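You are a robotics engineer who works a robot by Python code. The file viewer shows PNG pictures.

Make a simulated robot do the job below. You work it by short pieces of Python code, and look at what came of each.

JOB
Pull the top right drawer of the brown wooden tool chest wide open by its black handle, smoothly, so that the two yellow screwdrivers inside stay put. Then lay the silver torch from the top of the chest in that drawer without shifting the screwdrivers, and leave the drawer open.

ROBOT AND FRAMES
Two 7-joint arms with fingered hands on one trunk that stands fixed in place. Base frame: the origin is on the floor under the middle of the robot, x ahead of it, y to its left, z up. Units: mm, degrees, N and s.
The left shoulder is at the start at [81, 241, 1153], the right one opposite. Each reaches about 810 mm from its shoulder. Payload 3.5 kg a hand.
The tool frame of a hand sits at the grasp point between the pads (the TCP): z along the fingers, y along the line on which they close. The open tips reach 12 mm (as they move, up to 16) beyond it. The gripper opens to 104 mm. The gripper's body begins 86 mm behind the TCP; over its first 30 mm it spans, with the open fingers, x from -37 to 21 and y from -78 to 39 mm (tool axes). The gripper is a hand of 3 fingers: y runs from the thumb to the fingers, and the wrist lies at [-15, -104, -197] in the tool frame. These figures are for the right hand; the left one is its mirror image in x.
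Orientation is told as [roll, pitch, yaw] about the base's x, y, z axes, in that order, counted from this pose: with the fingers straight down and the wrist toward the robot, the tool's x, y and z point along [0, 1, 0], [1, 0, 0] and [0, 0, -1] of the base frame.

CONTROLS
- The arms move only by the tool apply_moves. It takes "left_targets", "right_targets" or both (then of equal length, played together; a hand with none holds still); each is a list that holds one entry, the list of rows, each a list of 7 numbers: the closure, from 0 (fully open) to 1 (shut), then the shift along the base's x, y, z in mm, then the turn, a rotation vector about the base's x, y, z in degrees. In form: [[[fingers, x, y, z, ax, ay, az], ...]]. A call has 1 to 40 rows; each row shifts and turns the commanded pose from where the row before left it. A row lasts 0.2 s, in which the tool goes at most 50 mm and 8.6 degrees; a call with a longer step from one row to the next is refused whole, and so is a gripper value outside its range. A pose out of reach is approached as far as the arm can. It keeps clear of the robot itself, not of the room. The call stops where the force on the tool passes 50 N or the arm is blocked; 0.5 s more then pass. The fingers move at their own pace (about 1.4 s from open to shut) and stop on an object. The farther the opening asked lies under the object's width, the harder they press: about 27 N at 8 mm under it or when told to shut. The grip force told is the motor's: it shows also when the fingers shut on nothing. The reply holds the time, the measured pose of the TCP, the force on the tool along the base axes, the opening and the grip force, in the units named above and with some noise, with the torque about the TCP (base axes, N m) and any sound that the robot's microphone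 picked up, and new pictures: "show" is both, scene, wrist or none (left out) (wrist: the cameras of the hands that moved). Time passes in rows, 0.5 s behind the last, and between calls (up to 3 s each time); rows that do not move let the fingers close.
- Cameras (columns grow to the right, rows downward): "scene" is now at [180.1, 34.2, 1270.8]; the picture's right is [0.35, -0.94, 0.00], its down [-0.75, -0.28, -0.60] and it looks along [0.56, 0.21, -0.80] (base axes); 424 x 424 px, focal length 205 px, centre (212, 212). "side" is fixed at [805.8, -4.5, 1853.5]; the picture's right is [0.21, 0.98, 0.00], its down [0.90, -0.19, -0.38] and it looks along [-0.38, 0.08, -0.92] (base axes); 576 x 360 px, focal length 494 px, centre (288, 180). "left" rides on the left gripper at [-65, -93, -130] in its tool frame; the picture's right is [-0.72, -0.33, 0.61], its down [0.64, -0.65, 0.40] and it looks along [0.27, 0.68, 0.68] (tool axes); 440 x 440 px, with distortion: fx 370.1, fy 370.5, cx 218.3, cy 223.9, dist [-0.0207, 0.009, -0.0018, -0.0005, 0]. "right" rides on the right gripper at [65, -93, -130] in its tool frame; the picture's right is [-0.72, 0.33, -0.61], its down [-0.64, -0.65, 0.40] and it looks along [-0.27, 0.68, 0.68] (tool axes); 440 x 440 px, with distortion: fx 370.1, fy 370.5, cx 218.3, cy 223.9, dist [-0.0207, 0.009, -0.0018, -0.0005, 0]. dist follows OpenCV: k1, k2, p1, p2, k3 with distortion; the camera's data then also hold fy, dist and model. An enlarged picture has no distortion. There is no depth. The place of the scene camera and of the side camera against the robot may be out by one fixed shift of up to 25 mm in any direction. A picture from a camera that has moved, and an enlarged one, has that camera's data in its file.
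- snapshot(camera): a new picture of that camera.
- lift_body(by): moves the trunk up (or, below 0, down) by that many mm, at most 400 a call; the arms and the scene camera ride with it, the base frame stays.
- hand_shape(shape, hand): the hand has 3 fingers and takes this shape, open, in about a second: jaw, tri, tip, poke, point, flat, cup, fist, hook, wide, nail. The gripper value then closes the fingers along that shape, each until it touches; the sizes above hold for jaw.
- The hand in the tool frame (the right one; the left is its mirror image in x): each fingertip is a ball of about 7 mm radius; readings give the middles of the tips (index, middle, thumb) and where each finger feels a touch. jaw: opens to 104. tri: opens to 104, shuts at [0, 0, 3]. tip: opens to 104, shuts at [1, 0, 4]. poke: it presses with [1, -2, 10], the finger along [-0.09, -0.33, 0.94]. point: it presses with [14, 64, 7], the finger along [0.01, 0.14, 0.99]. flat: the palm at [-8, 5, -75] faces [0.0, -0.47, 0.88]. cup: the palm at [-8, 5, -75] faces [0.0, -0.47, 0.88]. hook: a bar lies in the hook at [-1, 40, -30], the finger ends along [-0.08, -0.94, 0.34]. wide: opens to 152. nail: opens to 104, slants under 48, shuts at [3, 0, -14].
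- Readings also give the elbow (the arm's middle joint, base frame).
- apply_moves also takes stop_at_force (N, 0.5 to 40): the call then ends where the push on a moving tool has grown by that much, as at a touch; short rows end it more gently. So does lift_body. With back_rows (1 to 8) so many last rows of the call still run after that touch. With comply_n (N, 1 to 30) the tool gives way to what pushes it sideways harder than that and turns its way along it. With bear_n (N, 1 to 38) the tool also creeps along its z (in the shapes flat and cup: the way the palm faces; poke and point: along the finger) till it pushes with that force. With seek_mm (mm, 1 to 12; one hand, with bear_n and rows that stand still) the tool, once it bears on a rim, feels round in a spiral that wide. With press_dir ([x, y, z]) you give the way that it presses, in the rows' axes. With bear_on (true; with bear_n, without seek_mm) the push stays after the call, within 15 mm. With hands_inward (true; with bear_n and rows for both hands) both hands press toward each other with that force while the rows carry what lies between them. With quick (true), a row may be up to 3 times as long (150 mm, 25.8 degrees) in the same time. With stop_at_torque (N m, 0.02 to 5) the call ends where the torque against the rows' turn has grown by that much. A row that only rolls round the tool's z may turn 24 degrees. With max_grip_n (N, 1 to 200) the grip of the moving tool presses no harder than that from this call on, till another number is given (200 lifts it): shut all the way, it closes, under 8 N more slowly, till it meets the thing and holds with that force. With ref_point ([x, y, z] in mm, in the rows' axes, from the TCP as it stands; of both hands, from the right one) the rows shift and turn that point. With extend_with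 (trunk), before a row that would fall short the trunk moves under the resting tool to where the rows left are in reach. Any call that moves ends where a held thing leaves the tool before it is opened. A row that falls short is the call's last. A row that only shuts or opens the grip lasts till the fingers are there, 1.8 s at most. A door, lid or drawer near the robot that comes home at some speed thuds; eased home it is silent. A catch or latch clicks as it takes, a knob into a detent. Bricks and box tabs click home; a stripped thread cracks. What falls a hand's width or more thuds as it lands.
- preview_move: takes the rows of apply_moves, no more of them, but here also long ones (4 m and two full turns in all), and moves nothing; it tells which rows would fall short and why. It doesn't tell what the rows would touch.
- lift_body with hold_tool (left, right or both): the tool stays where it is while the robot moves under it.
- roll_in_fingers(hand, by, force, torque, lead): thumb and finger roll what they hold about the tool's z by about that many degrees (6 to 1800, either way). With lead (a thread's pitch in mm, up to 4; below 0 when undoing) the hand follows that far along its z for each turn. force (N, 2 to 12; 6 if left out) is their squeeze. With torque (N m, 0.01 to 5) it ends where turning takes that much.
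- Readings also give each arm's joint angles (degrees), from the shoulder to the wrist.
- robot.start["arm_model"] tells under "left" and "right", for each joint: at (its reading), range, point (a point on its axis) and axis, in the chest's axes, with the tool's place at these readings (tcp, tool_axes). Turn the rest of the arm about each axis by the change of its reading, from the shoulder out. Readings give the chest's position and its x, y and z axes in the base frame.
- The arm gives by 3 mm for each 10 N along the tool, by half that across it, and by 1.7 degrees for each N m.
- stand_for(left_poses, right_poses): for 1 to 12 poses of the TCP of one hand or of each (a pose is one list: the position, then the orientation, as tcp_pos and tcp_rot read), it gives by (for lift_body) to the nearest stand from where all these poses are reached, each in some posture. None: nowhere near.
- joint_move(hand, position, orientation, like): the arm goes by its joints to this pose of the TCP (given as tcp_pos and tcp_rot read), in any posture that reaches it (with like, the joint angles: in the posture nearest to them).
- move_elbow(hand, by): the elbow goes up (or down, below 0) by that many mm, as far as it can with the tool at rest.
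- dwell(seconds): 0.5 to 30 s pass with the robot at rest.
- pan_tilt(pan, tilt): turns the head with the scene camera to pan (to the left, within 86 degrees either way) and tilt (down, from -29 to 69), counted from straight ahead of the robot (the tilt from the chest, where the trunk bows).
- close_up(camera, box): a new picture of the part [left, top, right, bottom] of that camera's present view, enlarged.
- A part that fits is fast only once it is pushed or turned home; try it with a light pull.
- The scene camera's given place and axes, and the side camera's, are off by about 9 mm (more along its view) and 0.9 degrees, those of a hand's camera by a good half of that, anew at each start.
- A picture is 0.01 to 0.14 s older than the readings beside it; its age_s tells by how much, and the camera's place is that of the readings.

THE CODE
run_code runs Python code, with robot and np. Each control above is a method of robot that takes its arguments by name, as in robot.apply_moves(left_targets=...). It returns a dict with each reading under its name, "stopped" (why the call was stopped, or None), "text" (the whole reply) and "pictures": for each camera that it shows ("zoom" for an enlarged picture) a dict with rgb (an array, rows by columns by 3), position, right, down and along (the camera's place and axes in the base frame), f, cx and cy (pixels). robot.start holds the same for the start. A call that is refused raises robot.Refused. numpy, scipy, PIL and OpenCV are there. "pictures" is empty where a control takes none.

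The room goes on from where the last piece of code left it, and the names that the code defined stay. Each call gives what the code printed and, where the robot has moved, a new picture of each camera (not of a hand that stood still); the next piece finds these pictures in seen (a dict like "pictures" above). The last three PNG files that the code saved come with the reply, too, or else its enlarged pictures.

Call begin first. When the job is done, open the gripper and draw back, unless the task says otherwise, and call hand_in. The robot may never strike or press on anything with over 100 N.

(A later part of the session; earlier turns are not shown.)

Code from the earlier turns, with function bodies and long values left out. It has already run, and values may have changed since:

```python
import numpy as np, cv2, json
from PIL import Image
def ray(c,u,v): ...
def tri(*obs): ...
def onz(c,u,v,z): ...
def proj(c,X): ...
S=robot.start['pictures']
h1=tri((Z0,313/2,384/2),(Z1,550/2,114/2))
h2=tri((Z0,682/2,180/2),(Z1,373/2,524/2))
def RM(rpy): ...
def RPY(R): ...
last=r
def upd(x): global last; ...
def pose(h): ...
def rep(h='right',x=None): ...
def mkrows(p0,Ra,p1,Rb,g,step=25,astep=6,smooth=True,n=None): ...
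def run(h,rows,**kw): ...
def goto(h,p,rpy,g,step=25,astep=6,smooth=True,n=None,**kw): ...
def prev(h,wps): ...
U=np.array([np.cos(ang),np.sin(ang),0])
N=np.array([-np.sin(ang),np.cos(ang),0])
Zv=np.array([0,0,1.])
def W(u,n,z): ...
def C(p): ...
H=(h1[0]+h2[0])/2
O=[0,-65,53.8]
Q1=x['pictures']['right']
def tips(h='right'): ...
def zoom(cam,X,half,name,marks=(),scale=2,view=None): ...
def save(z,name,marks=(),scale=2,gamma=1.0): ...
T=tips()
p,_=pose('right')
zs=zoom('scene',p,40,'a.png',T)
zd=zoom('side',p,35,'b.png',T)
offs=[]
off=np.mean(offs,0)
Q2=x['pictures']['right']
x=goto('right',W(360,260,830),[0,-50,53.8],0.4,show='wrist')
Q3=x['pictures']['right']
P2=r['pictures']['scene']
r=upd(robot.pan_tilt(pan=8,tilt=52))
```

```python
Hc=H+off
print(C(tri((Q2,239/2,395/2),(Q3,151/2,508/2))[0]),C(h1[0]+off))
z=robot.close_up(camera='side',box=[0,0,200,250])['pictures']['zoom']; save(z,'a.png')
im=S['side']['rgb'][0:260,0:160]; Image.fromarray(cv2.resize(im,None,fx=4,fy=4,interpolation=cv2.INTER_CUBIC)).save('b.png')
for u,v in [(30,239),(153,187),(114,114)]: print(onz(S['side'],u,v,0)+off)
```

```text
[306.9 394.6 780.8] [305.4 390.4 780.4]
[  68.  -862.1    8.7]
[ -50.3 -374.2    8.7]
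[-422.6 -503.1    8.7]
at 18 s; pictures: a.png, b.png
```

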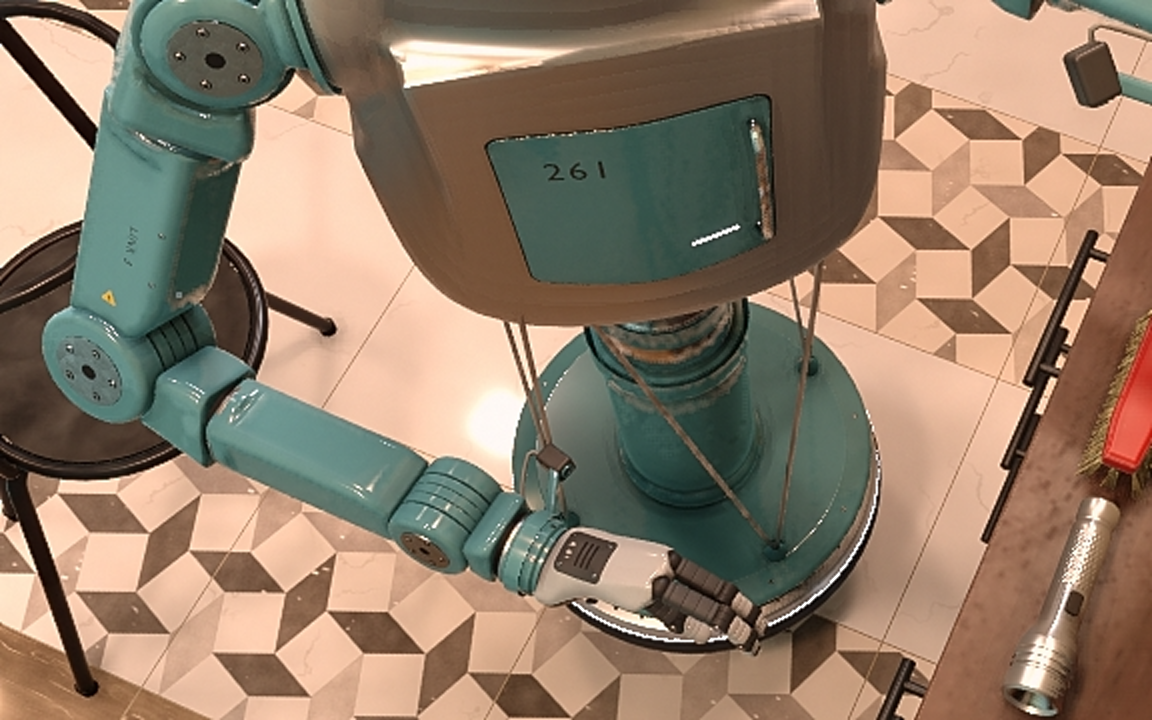

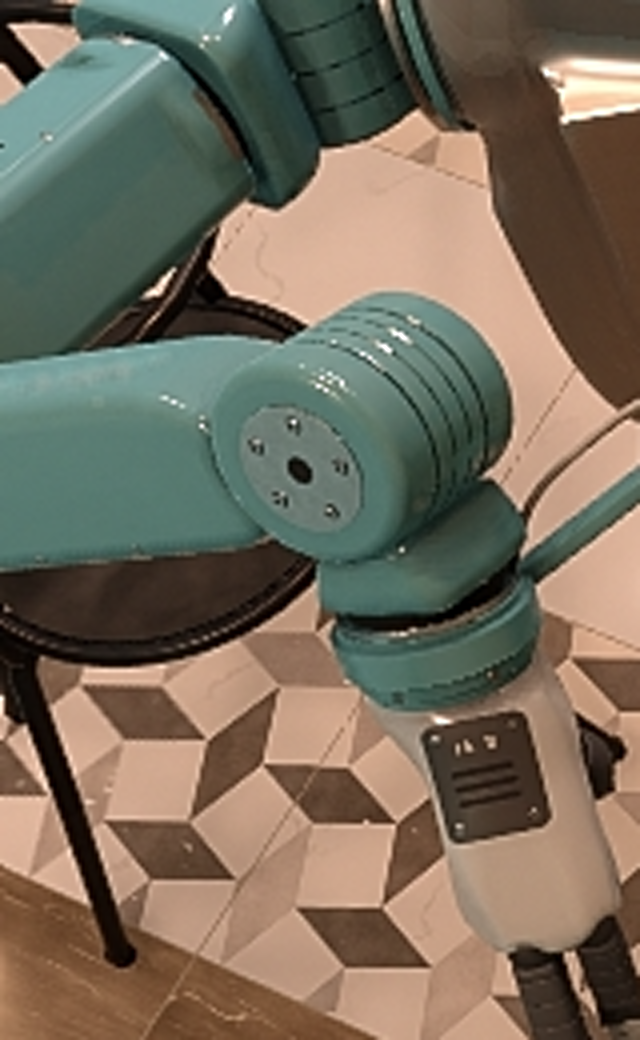

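```python
Hc=W(389,392,780.5)
zt_=RM(O)[:,2]
goto('right',Hc-70*zt_,O,0.58,step=20)
x=goto('right',Hc-28*zt_,O,0.58,step=10,stop_at_force=5,show='both')
Q4=x['pictures']['right']; T=tips()
save(Q4,'a.png',[Hc,Hc-83*U]+T,gamma=0.6)
zs=zoom('scene',Hc-off,40,'b.png',[t-off for t in T]+[Hc-off],view=x['pictures']['scene'])
zd=zoom('side',Hc-off,40,'c.png',[t-off for t in T]+[Hc-off],view=S['side'])
print([C(t) for t in T])
```

```text
t 19.1 stop None | pos [506.6, 34.4, 811.7] rot [-0.6, -64.9, 54.7] F [0.3, 1.0, -1.0] T [0.04, 0.01, 0.01] w 43.7 ff 0.0 J [31.8, 24.0, -59.5, 82.0, -160.3, -27.1, -168.1] elb [202.1, -341.8, 894.3]
t 21.4 stop None | pos [530.9, 66.1, 791.0] rot [0.1, -65.2, 53.8] F [-0.5, 0.2, -0.1] T [0.01, -0.02, 0.0] w 43.7 ff 0.1 J [36.2, 15.7, -61.9, 68.0, -161.2, -32.1, -166.8] elb [224.5, -297.7, 889.9]
[array([383.8, 383. , 815.1]), array([400.7, 382.5, 815.5]), array([389.5, 357.6, 762.3])]
at 21 s; pictures: scene, right, side, a.png, b.png, c.png
```

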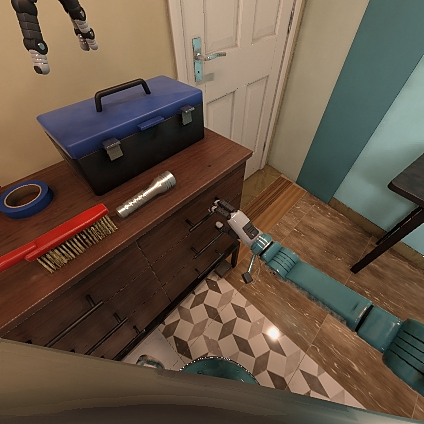

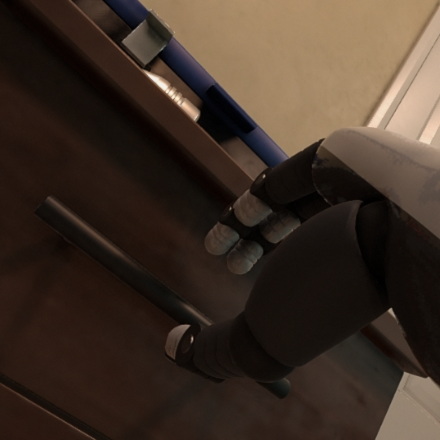

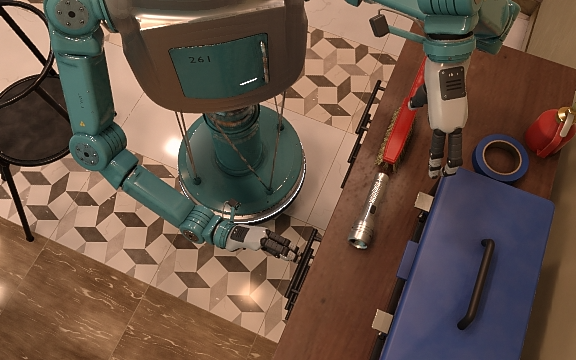

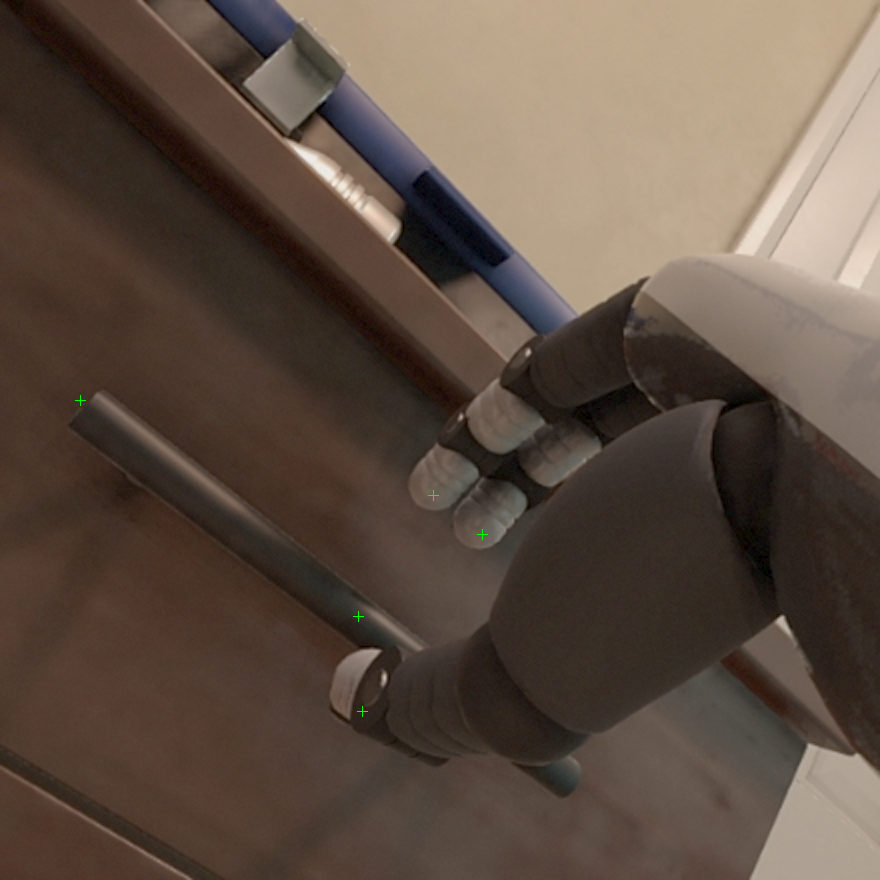

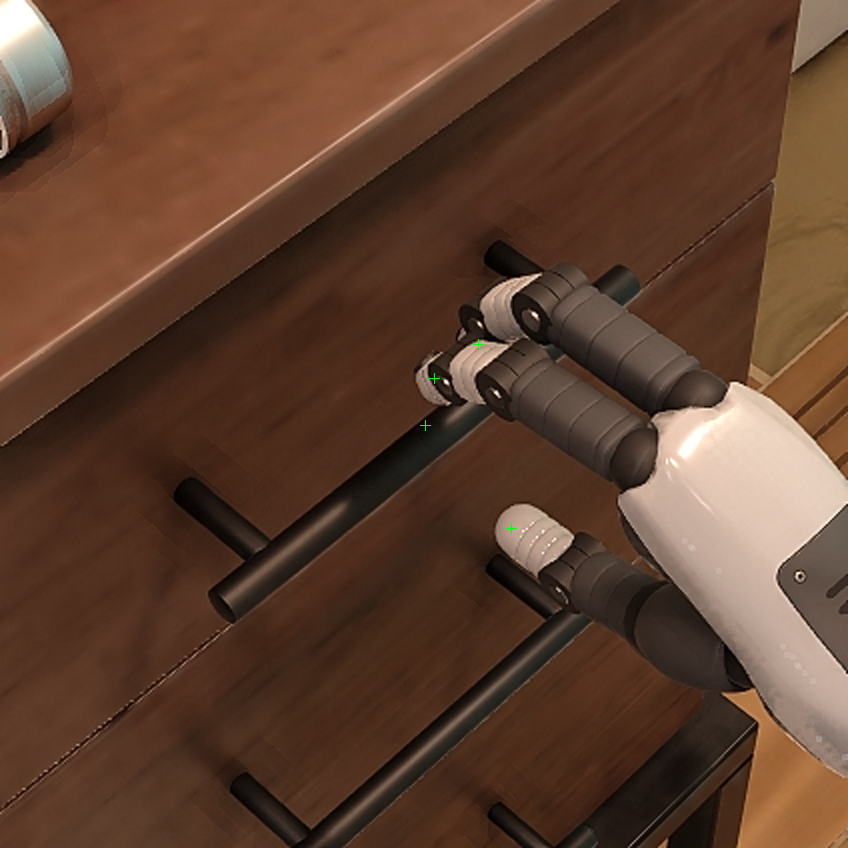

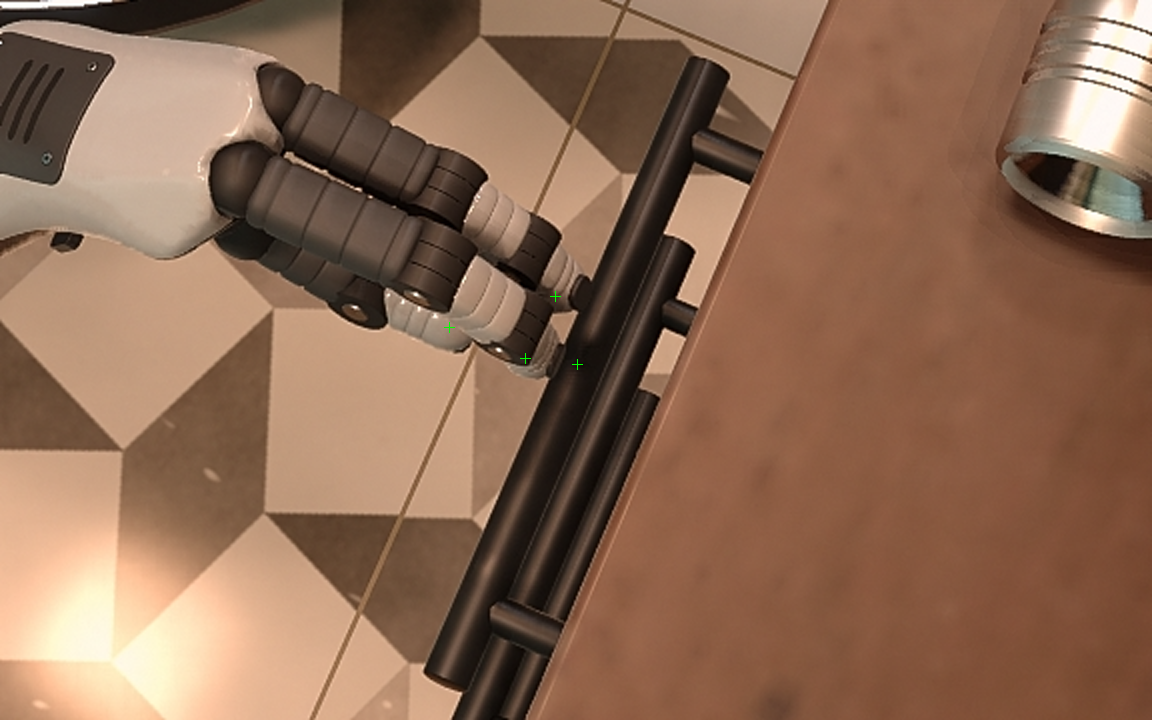

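```python
Hc=W(389.5,391,779.8)
x=goto('right',Hc+4*zt_,O,0.58,step=5,stop_at_force=4)
if not x['stopped']:
    rows=[[g,0,0,0,0,0,0] for g in np.linspace(0.62,0.84,6)]
    x=run('right',rows,show='both')
print(x['text'])
T=tips()
save(x['pictures']['right'],'a.png',[Hc,Hc-83*U]+T,gamma=0.6)
zs=zoom('scene',Hc-off,36,'b.png',[t-off for t in T]+[Hc-off],view=x['pictures']['scene'])
```

```text
t 24.0 stop None | pos [547.3, 88.1, 778.3] rot [0.9, -64.9, 52.7] F [0.6, 0.1, 0.4] T [0.0, 0.01, -0.01] w 43.7 ff 0.0 J [41.6, 10.3, -68.4, 57.2, -153.0, -36.5, -170.6] elb [251.5, -267.9, 900.8]
t 26.9 stop None | pos [547.1, 87.8, 777.9] rot [0.9, -65.0, 52.6] F [0.1, 0.0, -2.4] T [0.01, -0.01, -0.03] w 17.3 ff 0.1 J [41.5, 10.3, -68.4, 57.2, -153.0, -36.6, -170.6] elb [249.0, -268.3, 901.8]
clock: 26.9
left_tcp_pos: [494.2, 280.1, 1191.5]
left_tcp_rot: [0.0, 0.0, 0.1]
left_force: [-0.2, 0.4, -0.5]
left_mean force: [0.12, 0.18, -0.03]
left_wrist_torque: [0.05, 0.01, 0.02]
left_gripper_width: 103.6
left_finger_force: 0.0
left_shape: jaw
left_fingertips: [[-5.4, 58.2, 3.1], [11.3, 58.8, 4.5], [0.0, -58.7, 2.3]]
left_joint angles: [101.1, 48.5, -41.0, 106.9, 72.2, -115.1, 44.5]
left_elbow: [293.2, 455.4, 1176.9]
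right_tcp_pos: [547.1, 87.8, 777.9]
right_tcp_rot: [0.9, -65.0, 52.6]
right_force: [0.1, 0.0, -2.4]
right_mean force: [-0.14, -0.24, -0.26]
right_wrist_torque: [0.01, -0.01, -0.03]
right_gripper_width: 17.3
right_finger_force: 0.1
right_shape: jaw
right_fingertips: [[5.8, 12.6, 2.1], [-9.8, 15.3, 3.0], [0.4, -13.0, 3.1]]
right_touch: [-, -, [0.1, -6.8, 1.3]]
right_joint angles: [41.5, 10.3, -68.4, 57.2, -153.0, -36.6, -170.6]
right_elbow: [249.0, -268.3, 901.8]
right joints allow a turn about the tool's z of: [40.0, -20.0]
trunk travel left (down, up): [-250.0, 504.0]
chest position: [61.6, -1.1, 1157.2]
chest axes: [[0.9853, 0.0, -0.1706], [0.0, 1.0, 0.0], [0.1706, 0.0, 0.9853]]
head pan, tilt: [8.0, 51.9]
at 27 s; pictures: scene, right, side, a.png, b.png
```

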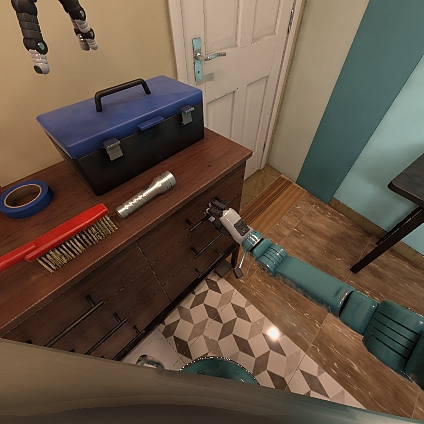

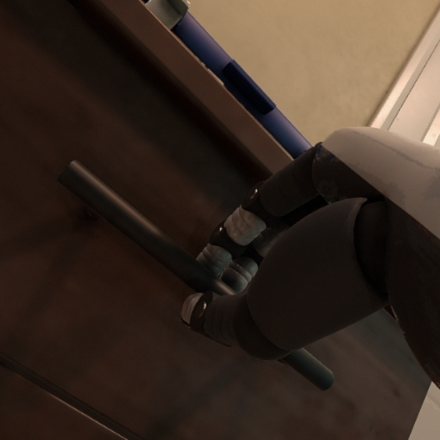

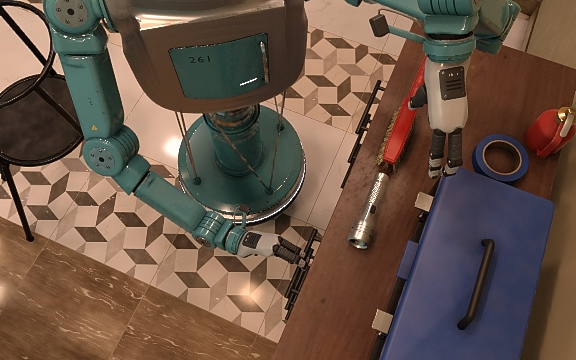

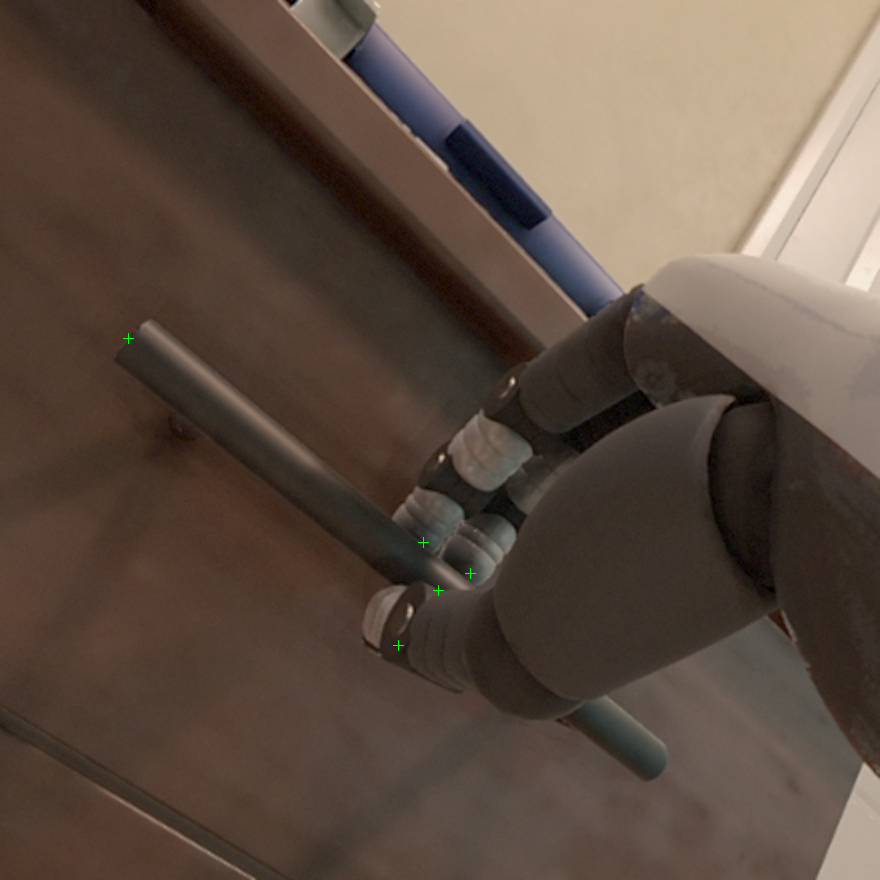

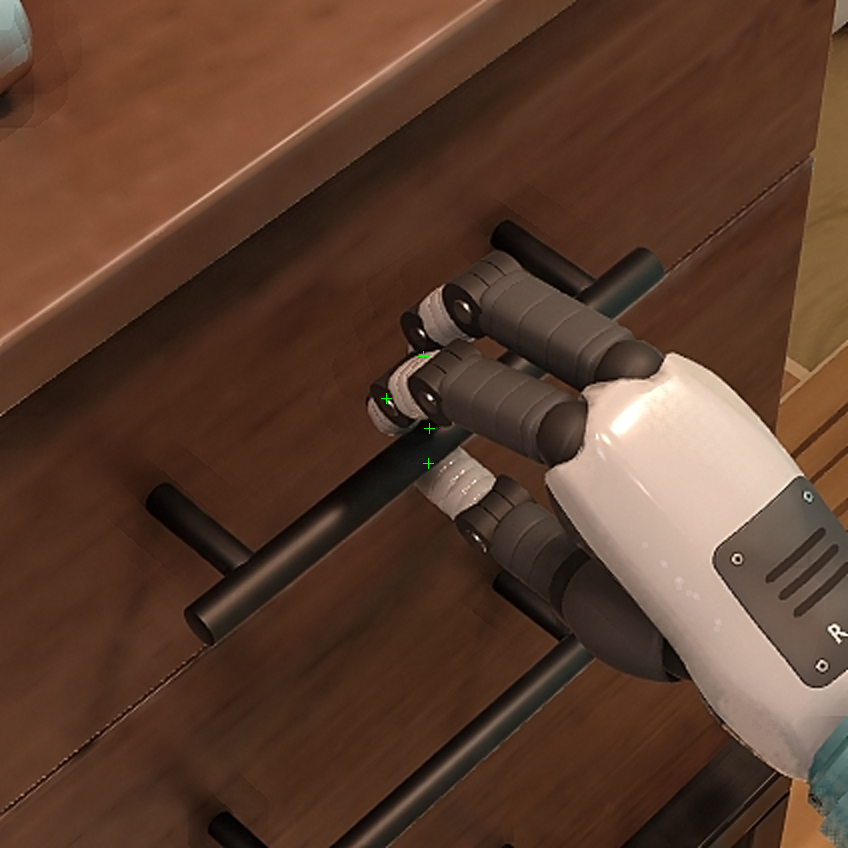

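```python
rows=[[g,0,0,0,0,0,0] for g in [0.87,0.9,0.93,0.96,1,1,1]]
x=run('right',rows,show='both')
print([l for l in x['text'].split('\n') if not l.startswith('left')])
T=tips()
zs=zoom('scene',Hc-off,36,'b.png',[t-off for t in T]+[Hc-off],view=x['pictures']['scene'])
save(x['pictures']['right'],'a.png',[Hc,Hc-83*U]+T,gamma=0.6)
```

```text
t 28.8 stop None | pos [548.9, 89.8, 773.8] rot [0.8, -64.5, 52.7] F [4.1, 6.0, -4.6] T [0.01, -0.04, 0.03] w 8.2 ff 27.0 J [41.7, 9.7, -68.7, 55.9, -153.2, -37.0, -170.4] elb [248.0, -264.7, 901.1]
['clock: 28.8', 'right_tcp_pos: [548.9, 89.8, 773.8]', 'right_tcp_rot: [0.8, -64.5, 52.7]', 'right_force: [4.1, 6.0, -4.6]', 'right_mean force: [1.22, 1.83, -1.92]', 'right_wrist_torque: [0.01, -0.04, 0.03]', 'right_gripper_width: 8.2', 'right_finger_force: 27.0', 'right_shape: jaw', 'right_fingertips: [[2.9, 7.3, 1.8], [-10.7, 8.8, 1.8], [0.4, -8.3, 1.0]]', 'right_touch: [[1.2, 4.7, -2.0], [-10.6, 6.1, -0.3], [0.1, -4.4, -3.0]]', 'right_joint angles: [41.7, 9.7, -68.7, 55.9, -153.2, -37.0, -170.4]', 'right_elbow: [248.0, -264.7, 901.1]', "right joints allow a turn about the tool's z of: [40.0, -20.0]", 'trunk travel left (down, up): [-250.0, 504.0]', 'chest position: [63.0, -0.1, 1156.2]', 'chest axes: [[0.9852, -0.0001, -0.1715], [0.0, 1.0, -0.0005], [0.1715, 0.0005, 0.9852]]', 'head pan, tilt: [8.0, 51.9]']
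at 29 s; pictures: scene, right, side, b.png, a.png
```

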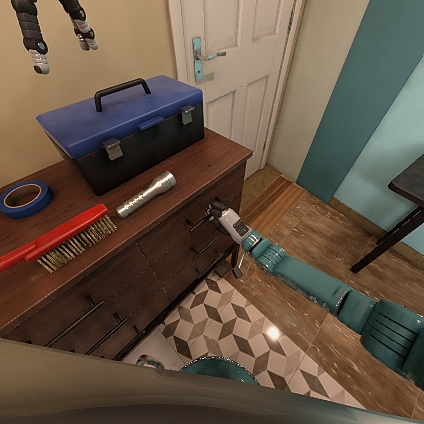

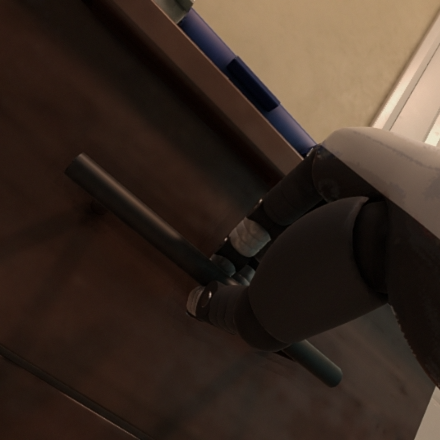

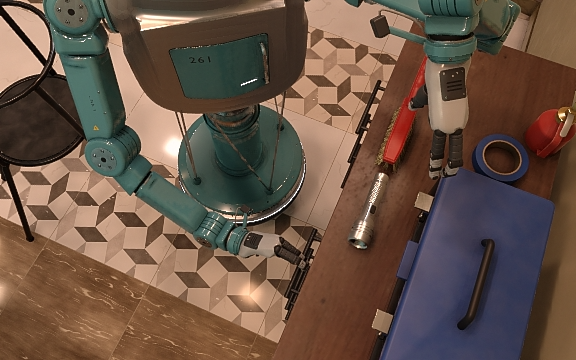

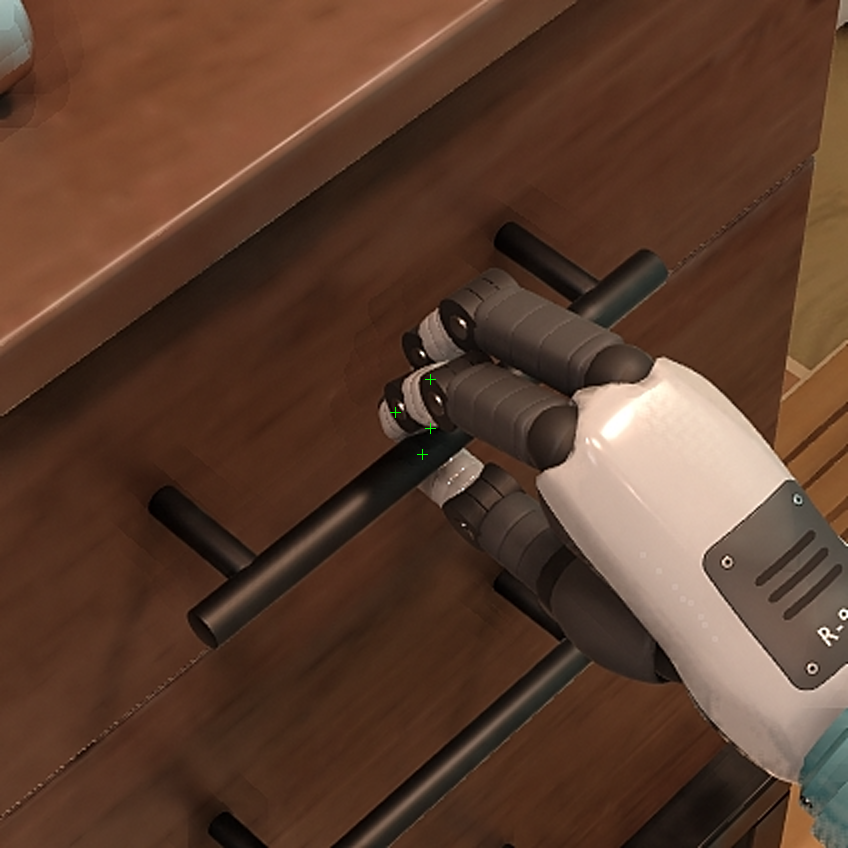

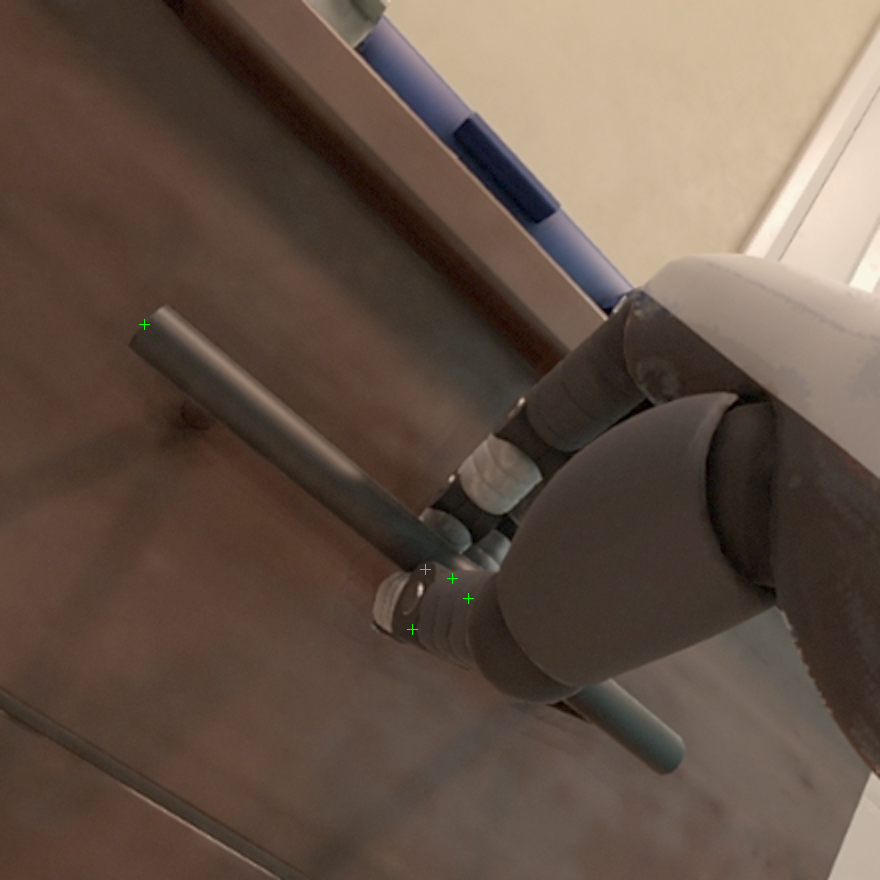

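```python
def pull(d,n=40,dz=0,du=0,ramp=10,**kw):
    w=np.ones(n); rr=0.5-0.5*np.cos(np.pi*(np.arange(ramp)+0.5)/ramp); w[:ramp]=rr; w[-ramp:]=rr[::-1]; w/=w.sum()
    D=-d*N+dz*Zv+du*U
    rows=[[1.0]+list(map(float,D*k))+[0,0,0] for k in w]
    x=run('right',rows,**kw)
    print('C pos',C(x['right_tcp_pos']),'C F',C(x['right_force']),x.get('right_touch'),[l for l in x['text'].split('\n') if 'sound' in l or 'hear' in l])
    return x
print(C(last['right_tcp_pos']))
x=pull(30,dz=-2,stop_at_force=18,show='both')
zs=zoom('scene',Hc-off+W(0,20,40),80,'a.png',view=x['pictures']['scene'])
```

```text
[389.9 396.6 773.8]
t 37.0 stop None | pos [531.4, 66.7, 770.4] rot [0.2, -64.5, 53.3] F [2.5, 3.5, -5.5] T [0.1, -0.03, -0.01] w 6.0 ff 27.3 J [38.6, 15.1, -68.0, 63.1, -152.9, -36.1, -171.9] elb [234.8, -292.3, 897.7]
C pos [389.4 367.7 770.4] C F [-0.   4.3 -5.5] [[1.2, 4.3, -4.2], [-8.1, 3.9, -3.8], [0.2, -2.3, -5.8]] []
at 37 s; pictures: scene, right, side, a.png
```

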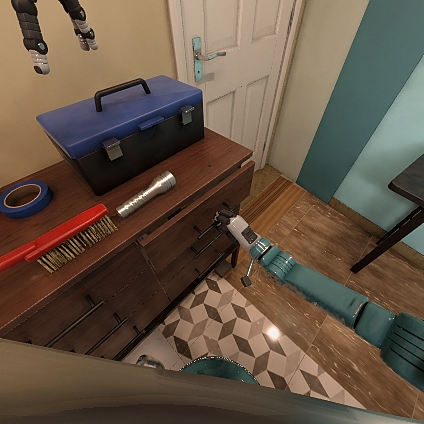

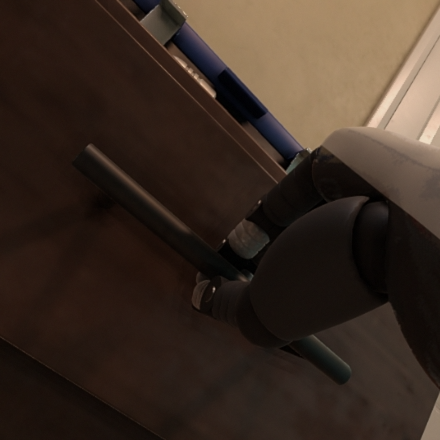

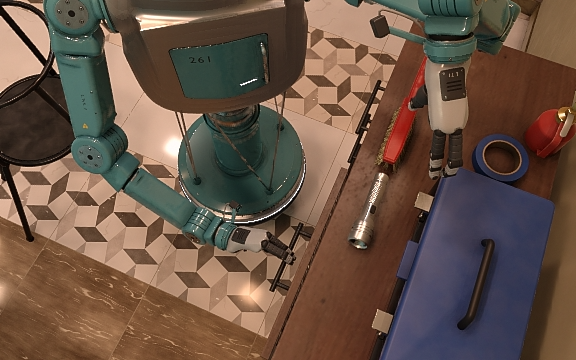

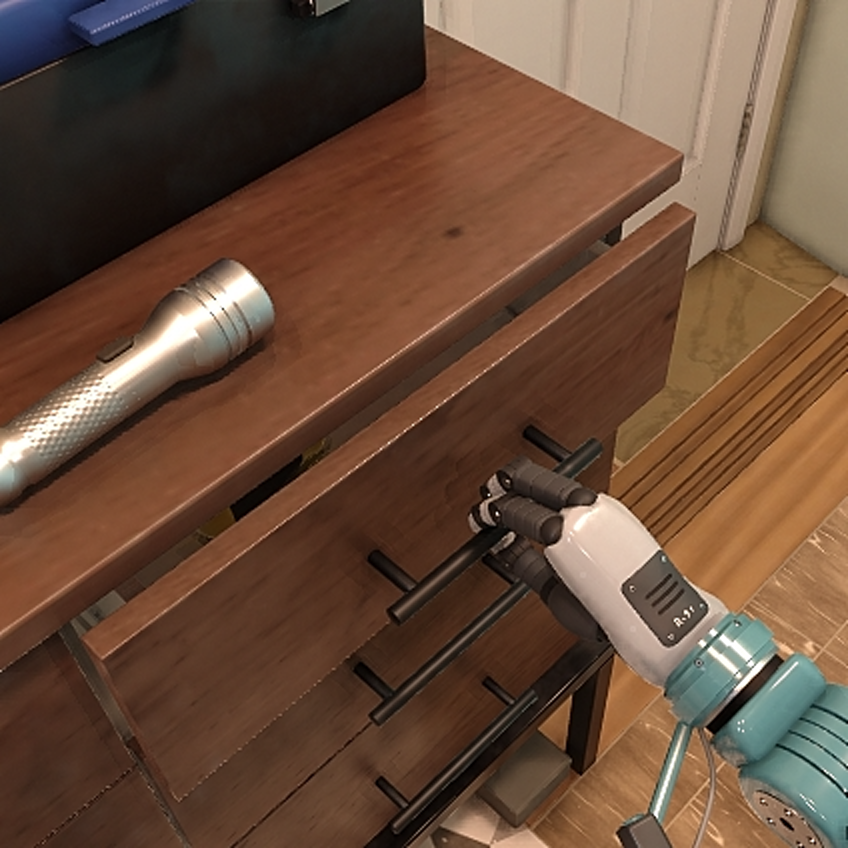

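```python
x=pull(70,dz=-1,stop_at_force=10,show='both')
zs1=zoom('scene',W(389,400,800)-off,80,'a.png',view=x['pictures']['scene'])
zd1=zoom('side',W(389,400,800)-off,100,'b.png',view=S['side'])
```

```text
t 45.2 stop None | pos [488.6, 9.5, 770.5] rot [0.3, -64.5, 53.2] F [3.1, 3.0, -6.0] T [0.1, -0.02, 0.01] w 6.0 ff 27.3 J [31.4, 27.0, -65.6, 77.3, -152.9, -35.9, -173.5] elb [195.3, -351.6, 894.1]
C pos [388.7 296.2 770.5] C F [ 0.7  4.3 -6. ] [[0.5, 4.5, -4.5], [-7.9, 2.6, -1.8], [-1.2, -1.6, -6.5]] []
at 45 s; pictures: scene, right, side, a.png, b.png
```

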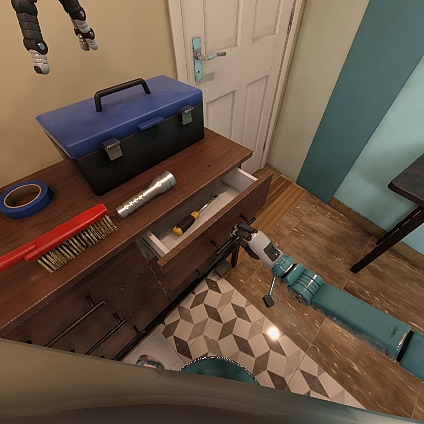

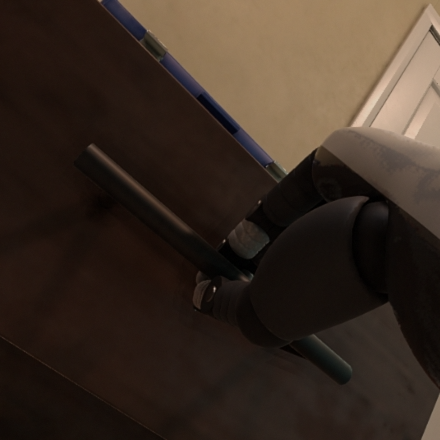

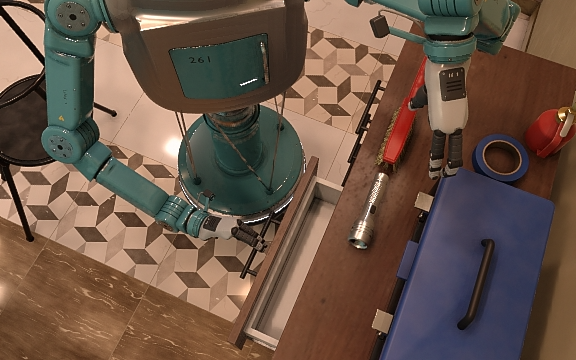

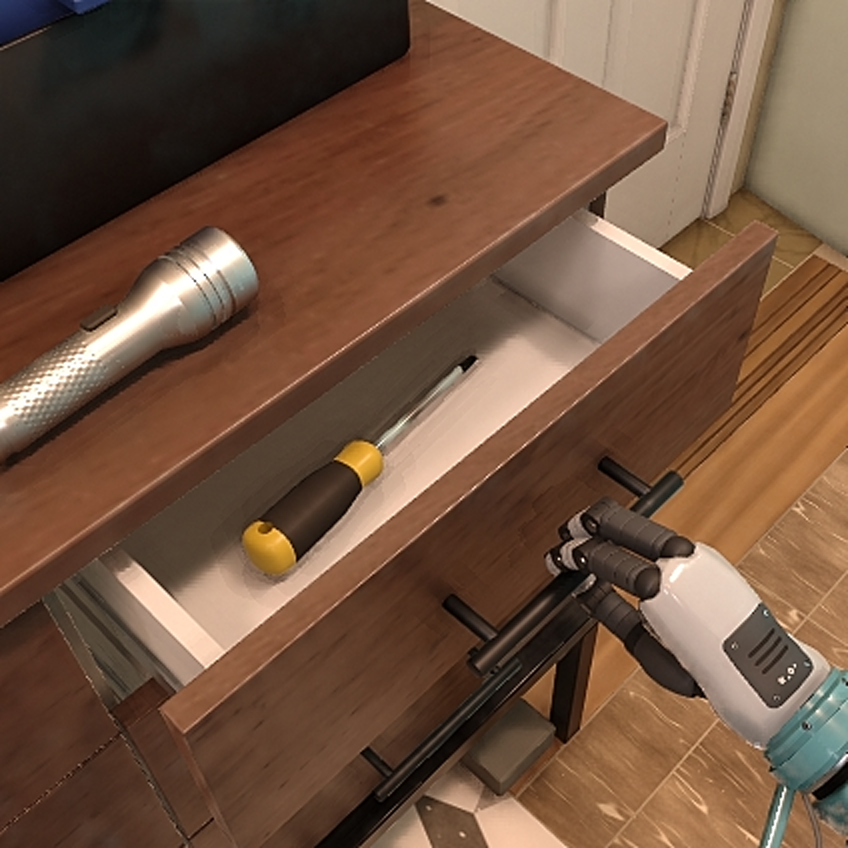

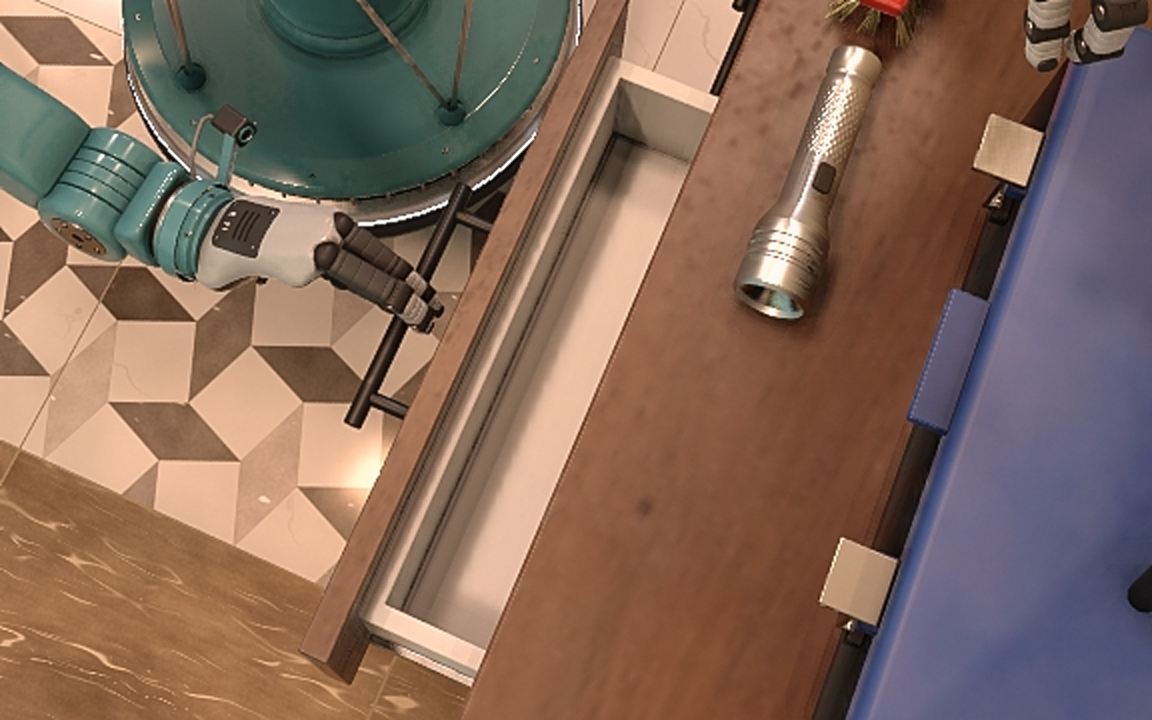

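```python
x=pull(70,dz=-1,stop_at_force=8,show='both')
zs2=zoom('scene',W(389,380,800)-off,80,'a.png',view=x['pictures']['scene'])
zd2=zoom('side',W(330,330,800)-off,130,'b.png',view=S['side'])
```

```text
t 53.4 stop None | pos [448.5, -49.0, 769.1] rot [0.3, -64.6, 53.0] F [3.8, 2.7, -5.5] T [0.1, 0.01, -0.03] w 6.0 ff 26.7 J [24.5, 37.5, -63.1, 86.4, -153.5, -39.1, -173.4] elb [156.8, -403.8, 911.6]
C pos [390.9 225.3 769.1] C F [ 1.5  4.4 -5.5] [[0.8, 4.5, -4.0], [-8.0, 4.0, -2.0], [-0.3, -2.3, -5.8]] []
at 53 s; pictures: scene, right, side, a.png, b.png
```

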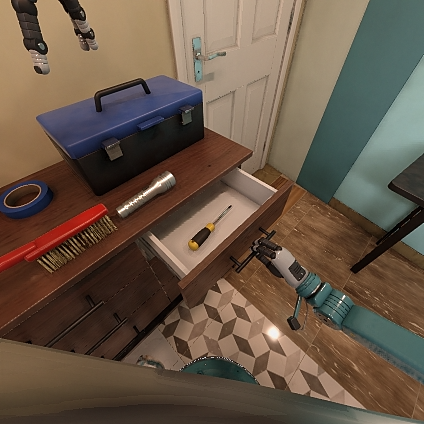

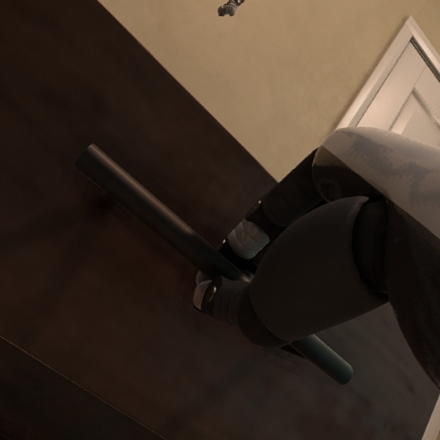

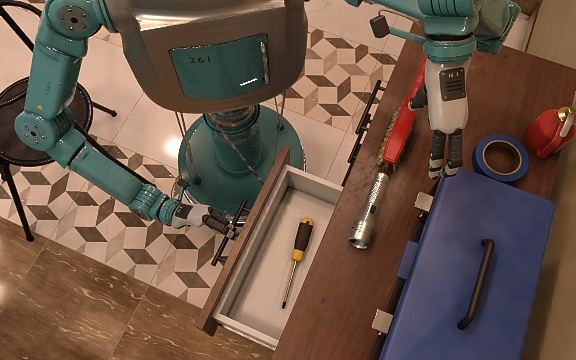

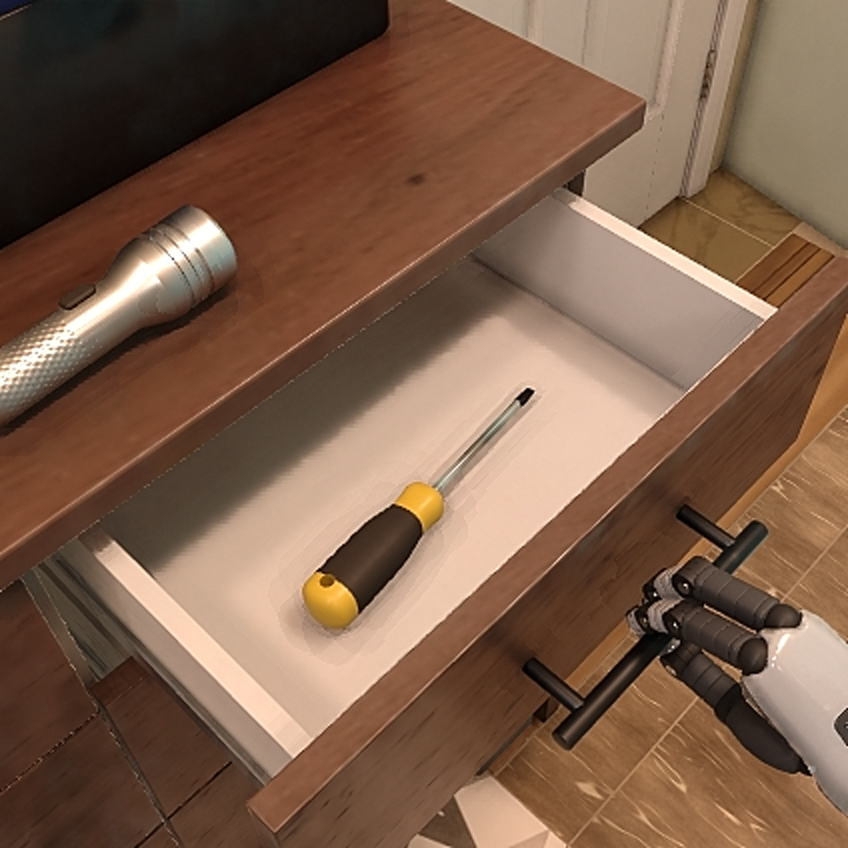

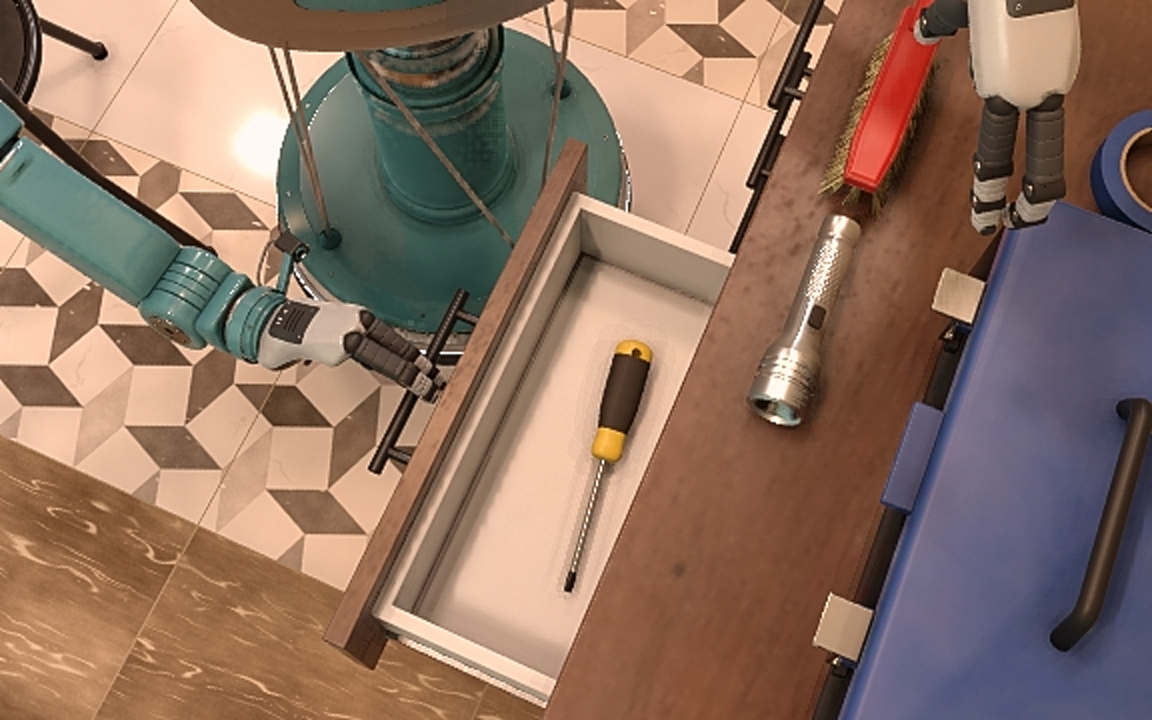

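```python
tipX=tri((zs2,531/2,390/2),(zd2,568/2,591/2)); hole=tri((zs2,327/2,580/2),(zd2,636/2,352/2))
print('tip',C(tipX[0]+off),tipX[1],'hole',C(hole[0]+off),hole[1])
print('earlier',C(onz(zs1,475/2,357/2,tipX[0][2])+off),C(onz(zs1,264/2,528/2,hole[0][2])+off))
print('now',C(onz(zs2,531/2,390/2,tipX[0][2])+off),C(onz(zs2,327/2,580/2,hole[0][2])+off))
c1=tri((zs2,247/2,802/2),(zd2,569/2,140/2)); print('front corner',c1[0]+off,C(c1[0]+off),c1[1])
x=pull(60,dz=0,du=1,stop_at_force=7,show='both')
zs3=zoom('scene',W(389,360,800)-off,90,'a.png',view=x['pictures']['scene'])
zd3=zoom('side',W(300,300,800)-off,140,'b.png',view=S['side'])
```

```text
tip [492.  391.1 734.5] [3.2, 3.2] hole [293.5 365.7 765.5] [1.2, 1.2]
earlier [493.6 457.7 734.5] [293.1 434.1 765.5]
now [493.8 388.5 734.5] [294.2 364.7 765.5]
front corner [297.3 105.2 870.6] [177.7 260.5 870.6] [6.8, 6.8]
t 61.7 stop None | pos [412.8, -96.8, 770.1] rot [0.3, -64.6, 53.3] F [4.3, 0.6, -8.1] T [0.09, -0.07, 0.02] w 1.8 ff 27.3 J [18.7, 45.8, -61.5, 91.2, -153.5, -44.2, -173.4] elb [129.7, -439.3, 930.2]
C pos [390.3 165.7 770.1] C F [ 3.1  3.  -8.1] [[5.9, 8.4, -11.5], [-8.4, 1.9, -3.1], [2.1, -2.0, -5.0]] []
at 62 s; pictures: scene, right, side, a.png, b.png
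```

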